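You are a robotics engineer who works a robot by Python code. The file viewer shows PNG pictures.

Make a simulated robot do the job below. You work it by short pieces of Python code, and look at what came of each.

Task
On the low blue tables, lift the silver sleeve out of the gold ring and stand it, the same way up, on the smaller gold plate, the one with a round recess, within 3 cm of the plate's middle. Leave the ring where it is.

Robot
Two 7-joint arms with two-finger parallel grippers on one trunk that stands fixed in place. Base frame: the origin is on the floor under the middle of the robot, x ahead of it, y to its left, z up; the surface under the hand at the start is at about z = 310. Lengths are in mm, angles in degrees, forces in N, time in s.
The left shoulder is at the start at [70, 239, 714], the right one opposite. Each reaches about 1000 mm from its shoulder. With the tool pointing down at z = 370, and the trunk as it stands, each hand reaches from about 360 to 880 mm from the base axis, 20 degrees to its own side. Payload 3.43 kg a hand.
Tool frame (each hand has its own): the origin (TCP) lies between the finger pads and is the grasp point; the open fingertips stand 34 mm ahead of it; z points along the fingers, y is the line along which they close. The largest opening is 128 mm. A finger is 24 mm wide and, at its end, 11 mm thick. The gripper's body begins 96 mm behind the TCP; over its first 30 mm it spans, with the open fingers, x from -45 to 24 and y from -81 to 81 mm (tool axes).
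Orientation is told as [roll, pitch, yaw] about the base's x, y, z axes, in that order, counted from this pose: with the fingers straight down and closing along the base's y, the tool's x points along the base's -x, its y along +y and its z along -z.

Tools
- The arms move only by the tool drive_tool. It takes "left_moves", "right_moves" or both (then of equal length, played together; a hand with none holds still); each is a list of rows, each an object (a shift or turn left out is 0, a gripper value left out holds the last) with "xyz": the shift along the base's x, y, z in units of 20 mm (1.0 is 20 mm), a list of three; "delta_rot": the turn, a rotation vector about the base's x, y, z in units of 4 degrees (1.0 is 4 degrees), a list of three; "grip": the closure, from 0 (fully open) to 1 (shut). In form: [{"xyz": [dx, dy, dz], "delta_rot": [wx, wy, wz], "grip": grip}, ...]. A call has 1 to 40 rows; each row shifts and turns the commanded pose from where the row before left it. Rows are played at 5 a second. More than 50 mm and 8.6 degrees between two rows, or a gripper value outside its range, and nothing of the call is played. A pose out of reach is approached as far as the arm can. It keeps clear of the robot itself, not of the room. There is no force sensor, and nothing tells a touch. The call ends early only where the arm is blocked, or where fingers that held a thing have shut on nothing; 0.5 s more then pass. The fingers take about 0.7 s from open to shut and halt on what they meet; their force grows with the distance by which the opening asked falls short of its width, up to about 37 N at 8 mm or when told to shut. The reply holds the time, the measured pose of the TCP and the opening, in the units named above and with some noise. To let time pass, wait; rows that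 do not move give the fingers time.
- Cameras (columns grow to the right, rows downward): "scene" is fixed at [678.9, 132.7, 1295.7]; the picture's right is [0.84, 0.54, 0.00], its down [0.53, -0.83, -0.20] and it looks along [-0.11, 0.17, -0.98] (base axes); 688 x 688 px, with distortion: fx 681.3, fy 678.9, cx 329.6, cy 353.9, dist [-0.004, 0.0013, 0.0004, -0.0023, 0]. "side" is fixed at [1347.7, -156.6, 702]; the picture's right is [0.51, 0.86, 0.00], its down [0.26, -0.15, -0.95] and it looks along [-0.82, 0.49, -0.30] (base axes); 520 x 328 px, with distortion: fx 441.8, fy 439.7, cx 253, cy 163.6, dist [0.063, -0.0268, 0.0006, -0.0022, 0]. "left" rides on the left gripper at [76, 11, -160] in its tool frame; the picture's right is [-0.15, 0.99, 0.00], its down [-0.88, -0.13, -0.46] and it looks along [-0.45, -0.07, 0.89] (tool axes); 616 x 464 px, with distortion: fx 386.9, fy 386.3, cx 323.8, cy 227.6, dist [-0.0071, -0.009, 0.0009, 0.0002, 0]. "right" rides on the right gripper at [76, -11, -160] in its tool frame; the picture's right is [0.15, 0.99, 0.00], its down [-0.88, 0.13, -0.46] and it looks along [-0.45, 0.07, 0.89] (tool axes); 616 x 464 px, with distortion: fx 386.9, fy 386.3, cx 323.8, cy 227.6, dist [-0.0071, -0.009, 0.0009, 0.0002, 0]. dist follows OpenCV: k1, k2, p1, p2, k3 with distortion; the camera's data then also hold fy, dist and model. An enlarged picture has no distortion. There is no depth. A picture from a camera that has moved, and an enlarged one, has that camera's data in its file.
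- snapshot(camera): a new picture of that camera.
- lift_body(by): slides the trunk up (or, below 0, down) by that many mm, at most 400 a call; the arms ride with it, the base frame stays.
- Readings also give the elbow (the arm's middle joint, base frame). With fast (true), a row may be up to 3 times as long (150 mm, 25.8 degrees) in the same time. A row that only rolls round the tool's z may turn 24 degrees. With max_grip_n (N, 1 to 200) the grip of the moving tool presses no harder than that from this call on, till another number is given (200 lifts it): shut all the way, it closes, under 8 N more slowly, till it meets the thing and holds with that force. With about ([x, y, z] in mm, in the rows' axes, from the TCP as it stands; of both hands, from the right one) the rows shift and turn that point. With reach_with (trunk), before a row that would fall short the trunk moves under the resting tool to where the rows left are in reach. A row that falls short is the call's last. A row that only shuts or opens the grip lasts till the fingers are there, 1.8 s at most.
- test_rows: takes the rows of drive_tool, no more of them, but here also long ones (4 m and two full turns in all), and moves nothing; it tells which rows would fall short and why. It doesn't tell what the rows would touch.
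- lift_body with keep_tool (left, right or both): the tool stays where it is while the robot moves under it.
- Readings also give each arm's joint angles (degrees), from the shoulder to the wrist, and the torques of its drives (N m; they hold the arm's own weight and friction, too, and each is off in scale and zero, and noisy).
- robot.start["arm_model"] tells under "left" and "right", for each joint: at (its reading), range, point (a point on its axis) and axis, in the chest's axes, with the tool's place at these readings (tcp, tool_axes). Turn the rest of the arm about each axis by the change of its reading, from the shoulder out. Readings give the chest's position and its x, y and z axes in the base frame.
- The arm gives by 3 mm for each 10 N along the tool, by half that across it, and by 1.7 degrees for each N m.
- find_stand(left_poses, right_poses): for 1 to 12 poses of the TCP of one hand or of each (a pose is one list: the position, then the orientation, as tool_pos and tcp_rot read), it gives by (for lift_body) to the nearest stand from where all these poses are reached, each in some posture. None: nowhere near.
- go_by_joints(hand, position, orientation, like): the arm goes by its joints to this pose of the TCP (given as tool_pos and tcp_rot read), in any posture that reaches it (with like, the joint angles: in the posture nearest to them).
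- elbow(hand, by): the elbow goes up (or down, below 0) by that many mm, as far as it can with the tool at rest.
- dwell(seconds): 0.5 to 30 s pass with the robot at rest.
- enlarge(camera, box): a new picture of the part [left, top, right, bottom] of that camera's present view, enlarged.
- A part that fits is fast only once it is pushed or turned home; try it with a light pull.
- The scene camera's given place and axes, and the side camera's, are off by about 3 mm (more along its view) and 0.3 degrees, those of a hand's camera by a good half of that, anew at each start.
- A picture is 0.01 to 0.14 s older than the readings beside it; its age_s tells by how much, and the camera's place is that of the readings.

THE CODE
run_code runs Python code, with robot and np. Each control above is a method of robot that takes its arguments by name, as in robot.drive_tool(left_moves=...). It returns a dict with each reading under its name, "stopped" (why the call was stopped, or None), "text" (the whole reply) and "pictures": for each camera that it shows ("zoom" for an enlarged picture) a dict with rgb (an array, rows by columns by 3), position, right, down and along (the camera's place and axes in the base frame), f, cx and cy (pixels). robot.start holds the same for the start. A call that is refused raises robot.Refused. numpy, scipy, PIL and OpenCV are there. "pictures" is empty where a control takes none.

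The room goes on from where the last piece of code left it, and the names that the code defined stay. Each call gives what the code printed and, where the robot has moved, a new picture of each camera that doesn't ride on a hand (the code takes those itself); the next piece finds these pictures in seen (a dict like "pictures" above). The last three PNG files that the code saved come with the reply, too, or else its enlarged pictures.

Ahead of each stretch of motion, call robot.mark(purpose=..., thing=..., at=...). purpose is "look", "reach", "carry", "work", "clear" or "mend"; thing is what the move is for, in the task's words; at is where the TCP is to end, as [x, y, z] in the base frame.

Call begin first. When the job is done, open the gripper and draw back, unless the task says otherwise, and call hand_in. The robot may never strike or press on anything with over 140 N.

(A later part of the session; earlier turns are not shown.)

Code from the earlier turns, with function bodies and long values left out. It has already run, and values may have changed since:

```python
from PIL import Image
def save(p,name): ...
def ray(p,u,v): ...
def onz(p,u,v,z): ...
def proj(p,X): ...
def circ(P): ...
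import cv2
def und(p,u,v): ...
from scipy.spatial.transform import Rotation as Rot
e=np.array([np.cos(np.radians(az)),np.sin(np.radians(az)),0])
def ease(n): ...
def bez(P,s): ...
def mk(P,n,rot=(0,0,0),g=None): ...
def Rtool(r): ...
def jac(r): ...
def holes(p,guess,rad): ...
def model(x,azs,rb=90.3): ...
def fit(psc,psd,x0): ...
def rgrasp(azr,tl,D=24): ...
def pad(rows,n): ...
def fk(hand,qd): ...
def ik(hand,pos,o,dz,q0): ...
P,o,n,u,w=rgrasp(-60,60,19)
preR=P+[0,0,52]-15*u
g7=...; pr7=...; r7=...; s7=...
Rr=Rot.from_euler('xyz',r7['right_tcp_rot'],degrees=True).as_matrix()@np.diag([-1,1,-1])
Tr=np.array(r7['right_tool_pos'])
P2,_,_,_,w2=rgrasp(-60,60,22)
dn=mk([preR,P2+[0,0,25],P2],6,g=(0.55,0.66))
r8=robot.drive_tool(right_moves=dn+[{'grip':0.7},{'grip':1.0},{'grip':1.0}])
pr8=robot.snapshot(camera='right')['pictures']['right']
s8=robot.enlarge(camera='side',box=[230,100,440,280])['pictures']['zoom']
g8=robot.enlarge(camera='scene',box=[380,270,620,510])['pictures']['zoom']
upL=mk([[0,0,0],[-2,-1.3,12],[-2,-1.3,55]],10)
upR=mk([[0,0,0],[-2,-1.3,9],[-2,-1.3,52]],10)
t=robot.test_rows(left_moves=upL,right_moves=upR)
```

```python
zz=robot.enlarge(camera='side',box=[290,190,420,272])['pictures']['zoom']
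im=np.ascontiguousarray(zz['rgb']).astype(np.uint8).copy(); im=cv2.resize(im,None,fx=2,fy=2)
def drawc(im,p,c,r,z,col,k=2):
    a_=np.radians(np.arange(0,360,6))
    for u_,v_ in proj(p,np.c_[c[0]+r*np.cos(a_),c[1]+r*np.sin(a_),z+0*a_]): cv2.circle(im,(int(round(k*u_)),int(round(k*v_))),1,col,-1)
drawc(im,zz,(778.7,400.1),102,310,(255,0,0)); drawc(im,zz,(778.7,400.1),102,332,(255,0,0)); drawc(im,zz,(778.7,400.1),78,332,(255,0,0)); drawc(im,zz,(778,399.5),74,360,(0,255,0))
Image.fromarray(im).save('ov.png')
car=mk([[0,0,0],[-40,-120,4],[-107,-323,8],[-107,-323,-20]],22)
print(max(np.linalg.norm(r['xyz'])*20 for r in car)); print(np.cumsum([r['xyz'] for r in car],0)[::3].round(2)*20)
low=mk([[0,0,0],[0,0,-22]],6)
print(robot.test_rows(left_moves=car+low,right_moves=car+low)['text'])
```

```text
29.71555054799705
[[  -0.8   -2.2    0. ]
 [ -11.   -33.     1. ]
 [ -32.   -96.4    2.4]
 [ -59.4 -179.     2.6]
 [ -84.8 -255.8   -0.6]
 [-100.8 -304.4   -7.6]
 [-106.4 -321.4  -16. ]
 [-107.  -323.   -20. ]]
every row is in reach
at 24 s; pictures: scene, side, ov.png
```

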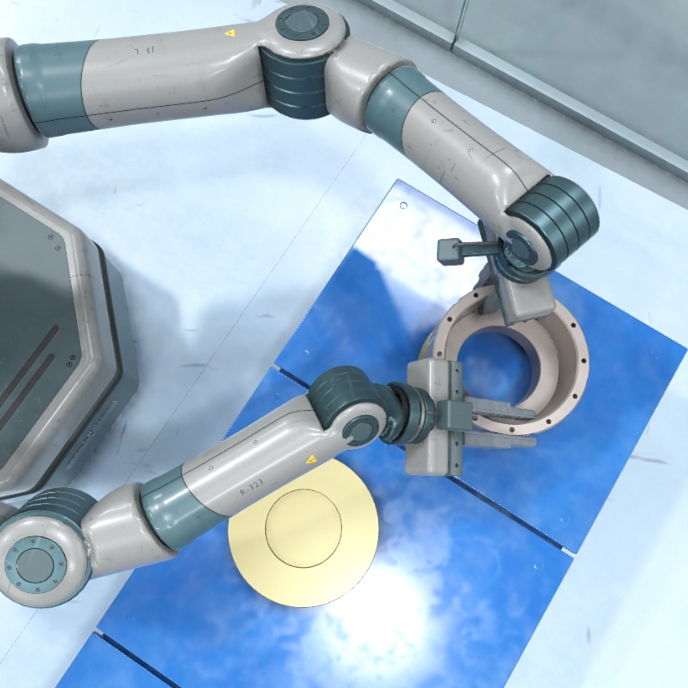

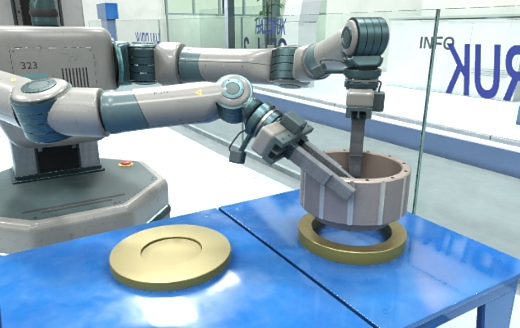

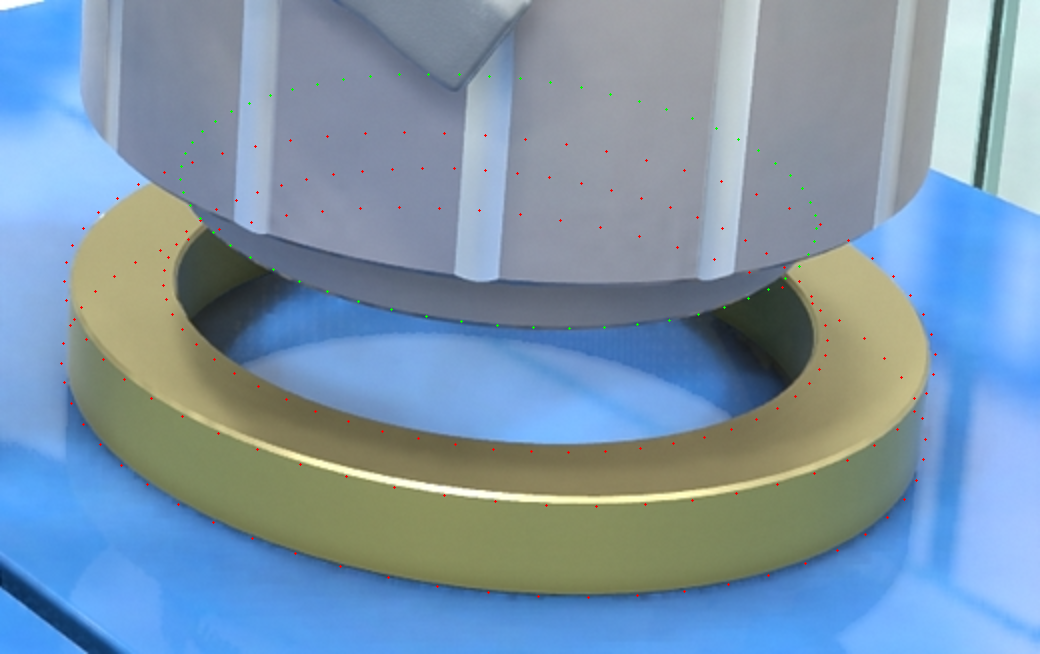

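```python
robot.mark(purpose='carry',thing='silver sleeve',at=[609.8,139.4,411])
r10=robot.drive_tool(left_moves=car,right_moves=car); print(r10['text'])
pr10=robot.snapshot(camera='right')['pictures']['right']; save(pr10,'r10.png')
s10=robot.enlarge(camera='side',box=[75,160,265,300])['pictures']['zoom']; save(s10,'s10.png')
g10=robot.enlarge(camera='scene',box=[200,425,410,635])['pictures']['zoom']; save(g10,'g10.png')
```

```text
clock: 28.8
left_tool_pos: [609.1, 140.7, 427.3]
left_tcp_rot: [0.3, 0.2, 44.7]
left_opening: 16.5
left_joint angles: [89.0, 31.2, -78.7, 99.4, 90.8, -100.9, 112.9]
left_joint torques: [32.17, -1.71, 12.93, -2.01, 0.29, -0.76, 0.14]
left_elbow: [452.3, 433.7, 602.8]
right_tool_pos: [714.6, 0.9, 438.3]
right_tcp_rot: [0.1, -59.4, 30.4]
right_opening: 21.6
right_joint angles: [73.7, 29.6, -75.4, 112.3, 31.6, -63.1, 56.7]
right_joint torques: [25.83, 1.09, 24.95, 1.52, -2.5, 1.96, 0.07]
right_elbow: [444.8, -422.1, 504.4]
left joints allow a turn about the tool's z of: [280.0, -60.0]
right joints allow a turn about the tool's z of: [180.0, -310.0]
trunk travel left (down, up): [-84.0, 856.0]
chest position: [4.2, -0.6, 604.9]
chest axes: [[1.0, 0.0, -0.0073], [0.0, 1.0, -0.0005], [0.0073, 0.0005, 1.0]]
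at 29 s; pictures: scene, side, r10.png, s10.png, g10.png
```

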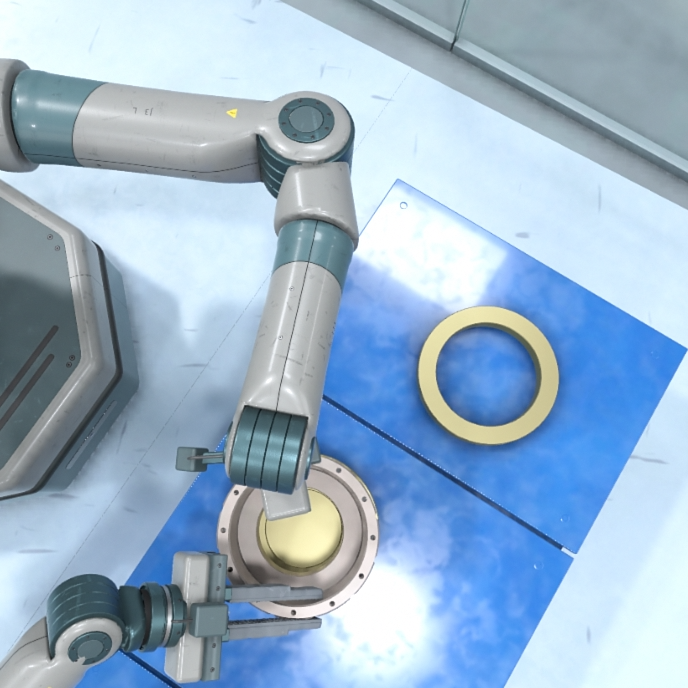

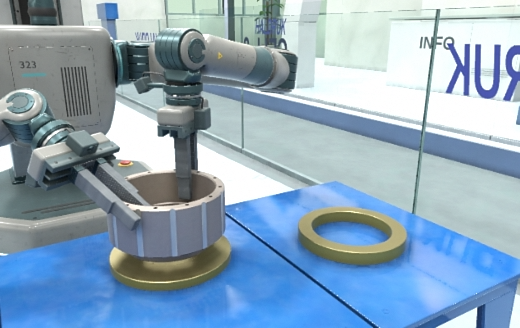

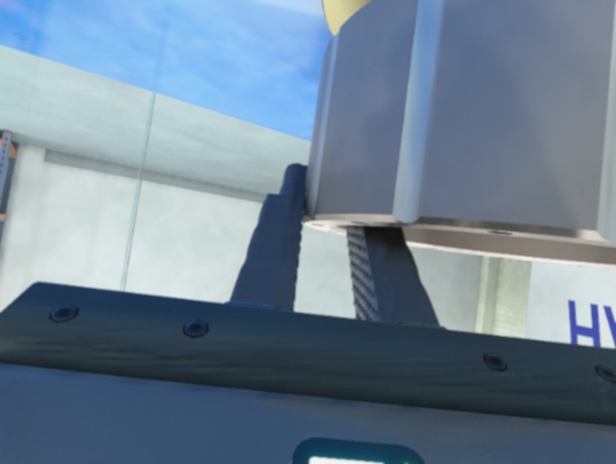

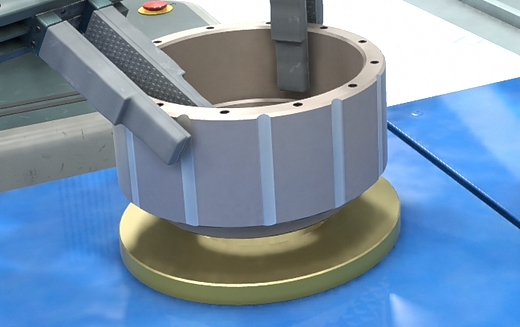

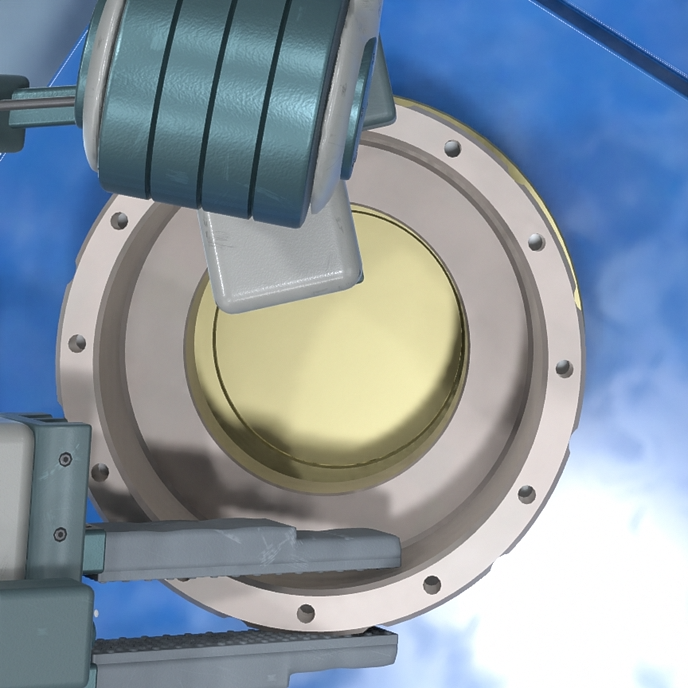

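```python
hs=[(452,148),(536,242),(564,368),(527,494),(432,584.5),(306,614),(100,472),(77,343),(119,221)]
cc=circ([onz(g10,*q,443) for q in hs]); print(cc)
dxy=np.clip(np.array([673.1,75.0])-cc[0],-5,5); print(dxy)
dL=mk([[0,0,0],[*dxy,-8],[*dxy,-16],[*dxy,-22]],7); dR=mk([[0,0,0],[*dxy,-8],[*dxy,-16],[*dxy,-20.5]],7)
robot.mark(purpose='carry',thing='silver sleeve',at=[609.1+dxy[0],140.7+dxy[1],410.5])
r11=robot.drive_tool(left_moves=dL,right_moves=dR); print(r11['text'])
s11=robot.enlarge(camera='side',box=[75,160,265,300])['pictures']['zoom']; save(s11,'s11.png')
g11=robot.enlarge(camera='scene',box=[200,425,410,635])['pictures']['zoom']; save(g11,'g11.png')
pl11=robot.snapshot(camera='left')['pictures']['left']; save(pl11,'l11.png')
```

```text
(array([671.9,  72.6]), np.float64(90.7), np.float64(0.07))
[1.2 2.4]
clock: 30.5
left_tool_pos: [610.1, 141.9, 412.0]
left_tcp_rot: [0.0, -0.1, 44.8]
left_opening: 16.5
left_joint angles: [87.4, 31.6, -79.2, 99.8, 89.0, -99.6, 112.6]
left_joint torques: [25.65, -1.92, 9.39, -1.96, 1.32, -0.54, 0.02]
left_elbow: [450.0, 437.9, 593.3]
right_tool_pos: [714.9, 2.5, 424.3]
right_tcp_rot: [-0.2, -59.8, 30.7]
right_opening: 21.6
right_joint angles: [71.8, 29.3, -75.7, 111.6, 29.4, -61.8, 56.7]
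right_joint torques: [22.27, 1.84, 19.43, 0.5, -1.75, 0.07, 0.24]
right_elbow: [443.0, -421.5, 491.8]
left joints allow a turn about the tool's z of: [280.0, -60.0]
right joints allow a turn about the tool's z of: [170.0, -310.0]
trunk travel left (down, up): [-84.0, 856.0]
chest position: [3.2, 0.5, 605.0]
chest axes: [[1.0, 0.0, -0.0055], [0.0, 1.0, -0.0003], [0.0055, 0.0003, 1.0]]
at 31 s; pictures: scene, side, s11.png, g11.png, l11.png
```

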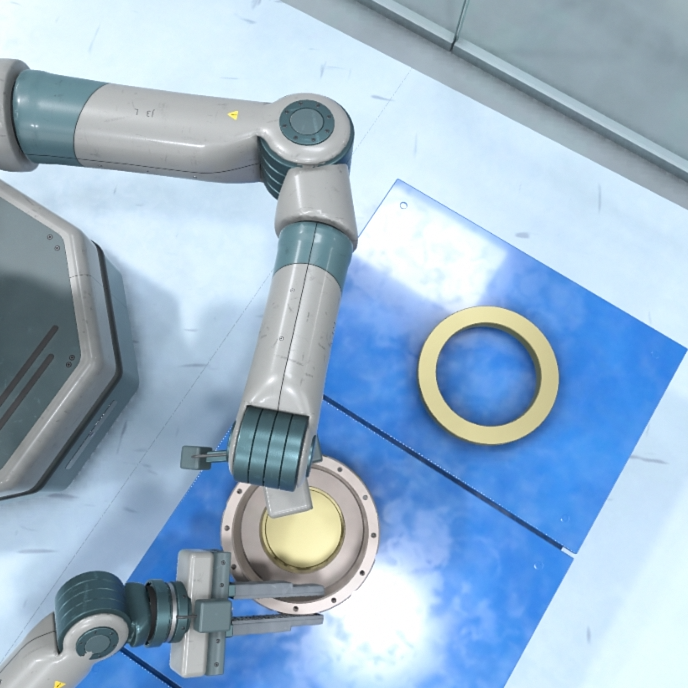

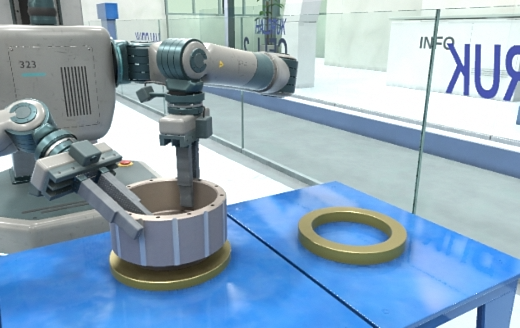

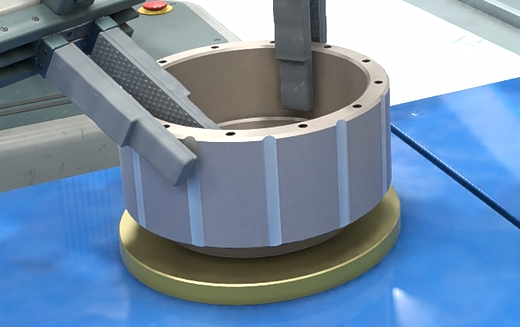

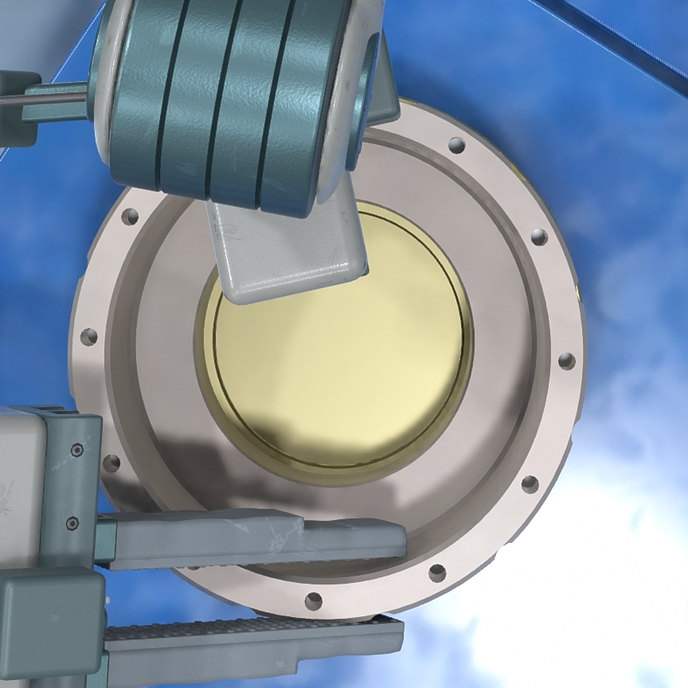

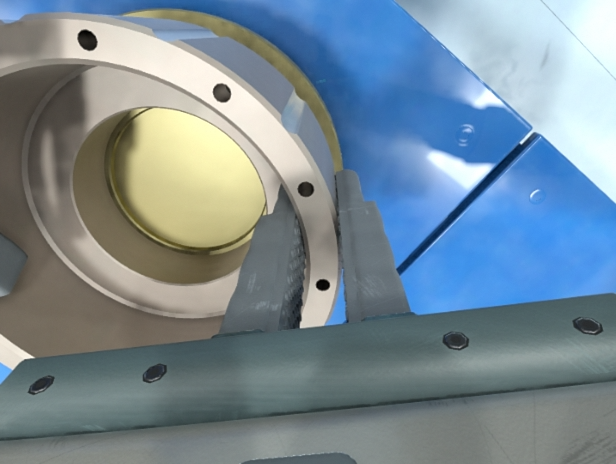

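```python
op=[{'grip':0.72},{'grip':0.58},{'grip':0.58}]
oL=mk([[0,0,0],[0,0,70],[0,0,110],np.array([0,0,120])+60*e],12); oR=mk([[0,0,0],[0,0,65],[0,0,95],np.array([0,0,105])-45*u+45*n],12)
gs=[.58]*6+[.55,.4,.25,.1,0,0]
for rws in (oL,oR):
    for r_,g_ in zip(rws,gs): r_['grip']=g_
print(np.cumsum([r['xyz'] for r in oL],0).round(2)*20, np.cumsum([r['xyz'] for r in oR],0).round(2)*20)
t=robot.test_rows(left_moves=op+oL,right_moves=op+oR); print(t['text'])
if 'every row' in t['text']:
    robot.mark(purpose='clear',thing='silver sleeve',at=(np.array(r11['left_tool_pos'])+[0,0,120]+60*e).tolist())
    r12=robot.drive_tool(left_moves=op+oL,right_moves=op+oR); print(r12['text'])
    s12=robot.enlarge(camera='side',box=[75,160,265,300])['pictures']['zoom']; save(s12,'s12.png')
    g12=robot.enlarge(camera='scene',box=[200,425,410,635])['pictures']['zoom']; save(g12,'g12.png')
    k12=robot.enlarge(camera='scene',box=[400,270,600,470])['pictures']['zoom']; save(k12,'k12.png')
```

```text
[[ -0.    0.    4. ]
 [ -0.    0.   15. ]
 [ -0.2   0.2  30.6]
 [ -0.8   0.8  48.4]
 [ -2.2   2.2  66.2]
 [ -5.4   5.4  82.4]
 [-10.4  10.4  96. ]
 [-17.2  17.2 106.2]
 [-25.4  25.4 113.2]
 [-33.6  33.6 117.2]
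 [-40.   40.  119.4]
 [-42.4  42.4 120. ]] [[ -0.   -0.    3.8]
 [ -0.   -0.   13.8]
 [ -0.   -0.2  28. ]
 [ -0.2  -1.   43.8]
 [ -0.8  -3.2  59.2]
 [ -2.   -7.6  73.2]
 [ -4.  -15.   84.4]
 [ -6.6 -25.   93. ]
 [ -9.8 -37.   98.8]
 [-13.  -48.8 102.4]
 [-15.6 -58.  104.4]
 [-16.4 -61.4 105. ]]
every row is in reach
clock: 35.2
left_tool_pos: [567.7, 185.6, 526.6]
left_tcp_rot: [-0.2, -0.1, 45.1]
left_opening: 128.1
left_joint angles: [103.0, 38.3, -82.7, 105.0, 103.7, -101.8, 113.9]
left_joint torques: [22.22, -4.48, 7.64, -3.27, 0.38, -0.11, -0.12]
left_elbow: [413.6, 479.3, 687.0]
right_tool_pos: [699.5, -58.8, 525.0]
right_tcp_rot: [0.3, -60.1, 30.1]
right_opening: 128.0
right_joint angles: [80.4, 37.3, -70.5, 117.8, 43.4, -65.4, 53.0]
right_joint torques: [19.07, -0.88, 14.26, -0.89, -0.67, 0.7, 0.12]
right_elbow: [425.6, -474.8, 553.2]
left joints allow a turn about the tool's z of: [280.0, -60.0]
right joints allow a turn about the tool's z of: [190.0, -300.0]
trunk travel left (down, up): [-84.0, 856.0]
chest position: [2.0, -0.4, 603.5]
chest axes: [[1.0, 0.0, -0.0043], [0.0, 1.0, -0.0001], [0.0043, 0.0001, 1.0]]
at 35 s; pictures: scene, side, s12.png, g12.png, k12.png
```

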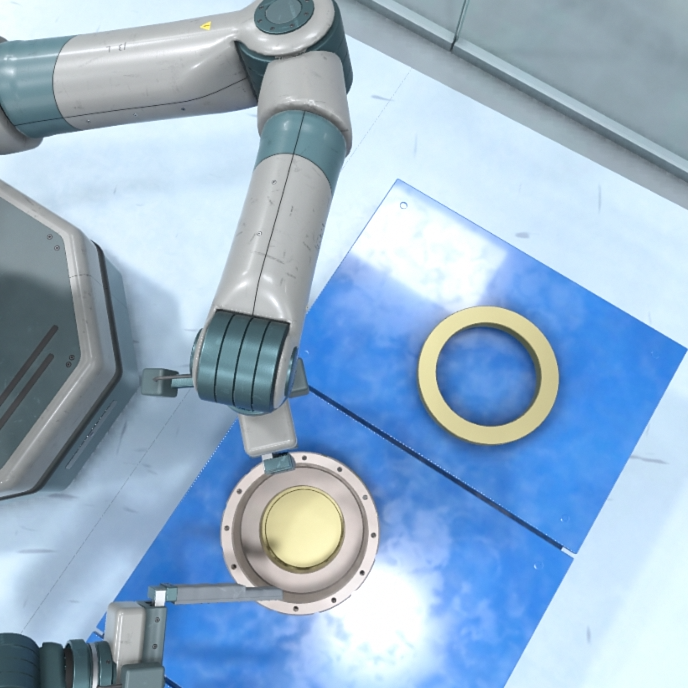

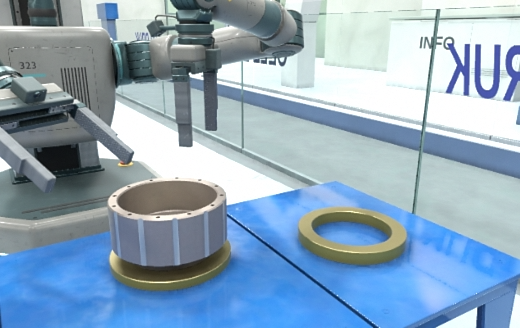

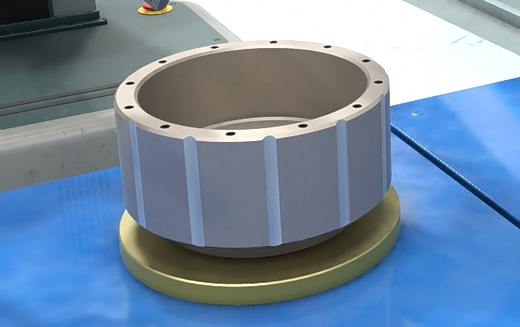

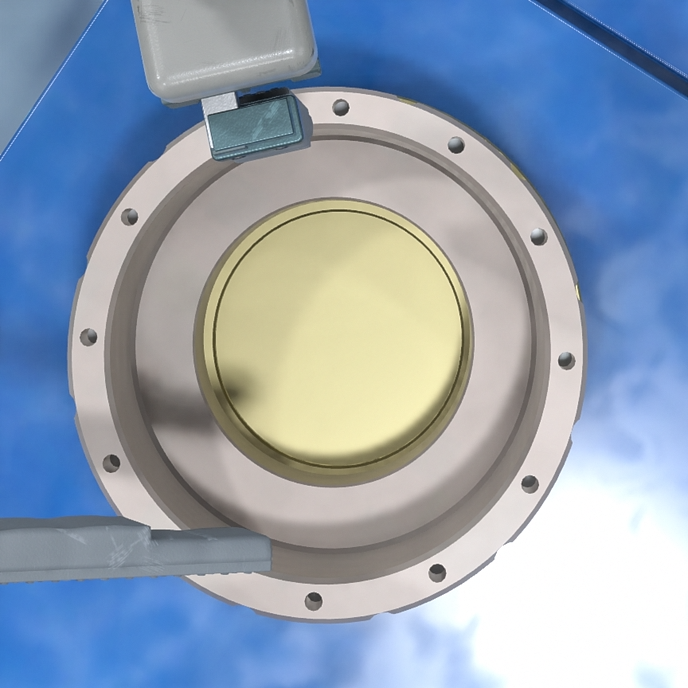

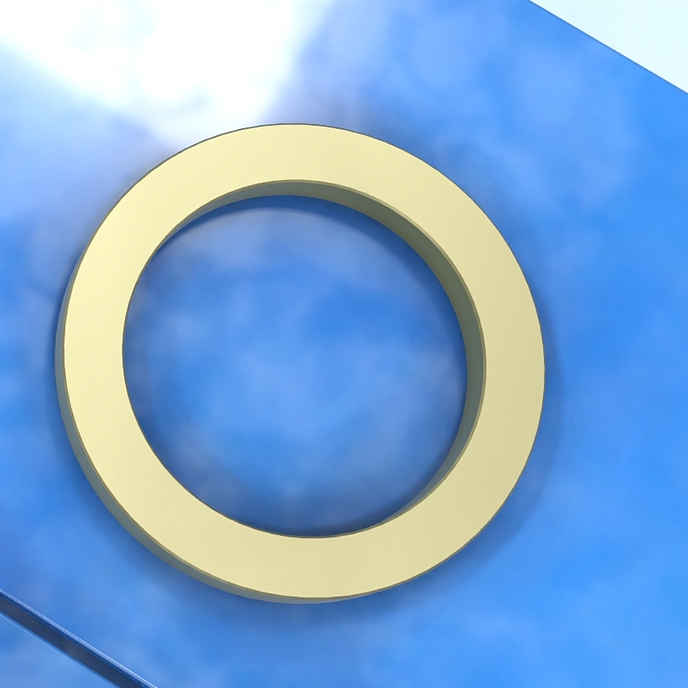

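Request:
hand_in()

```text
Handed in.
```

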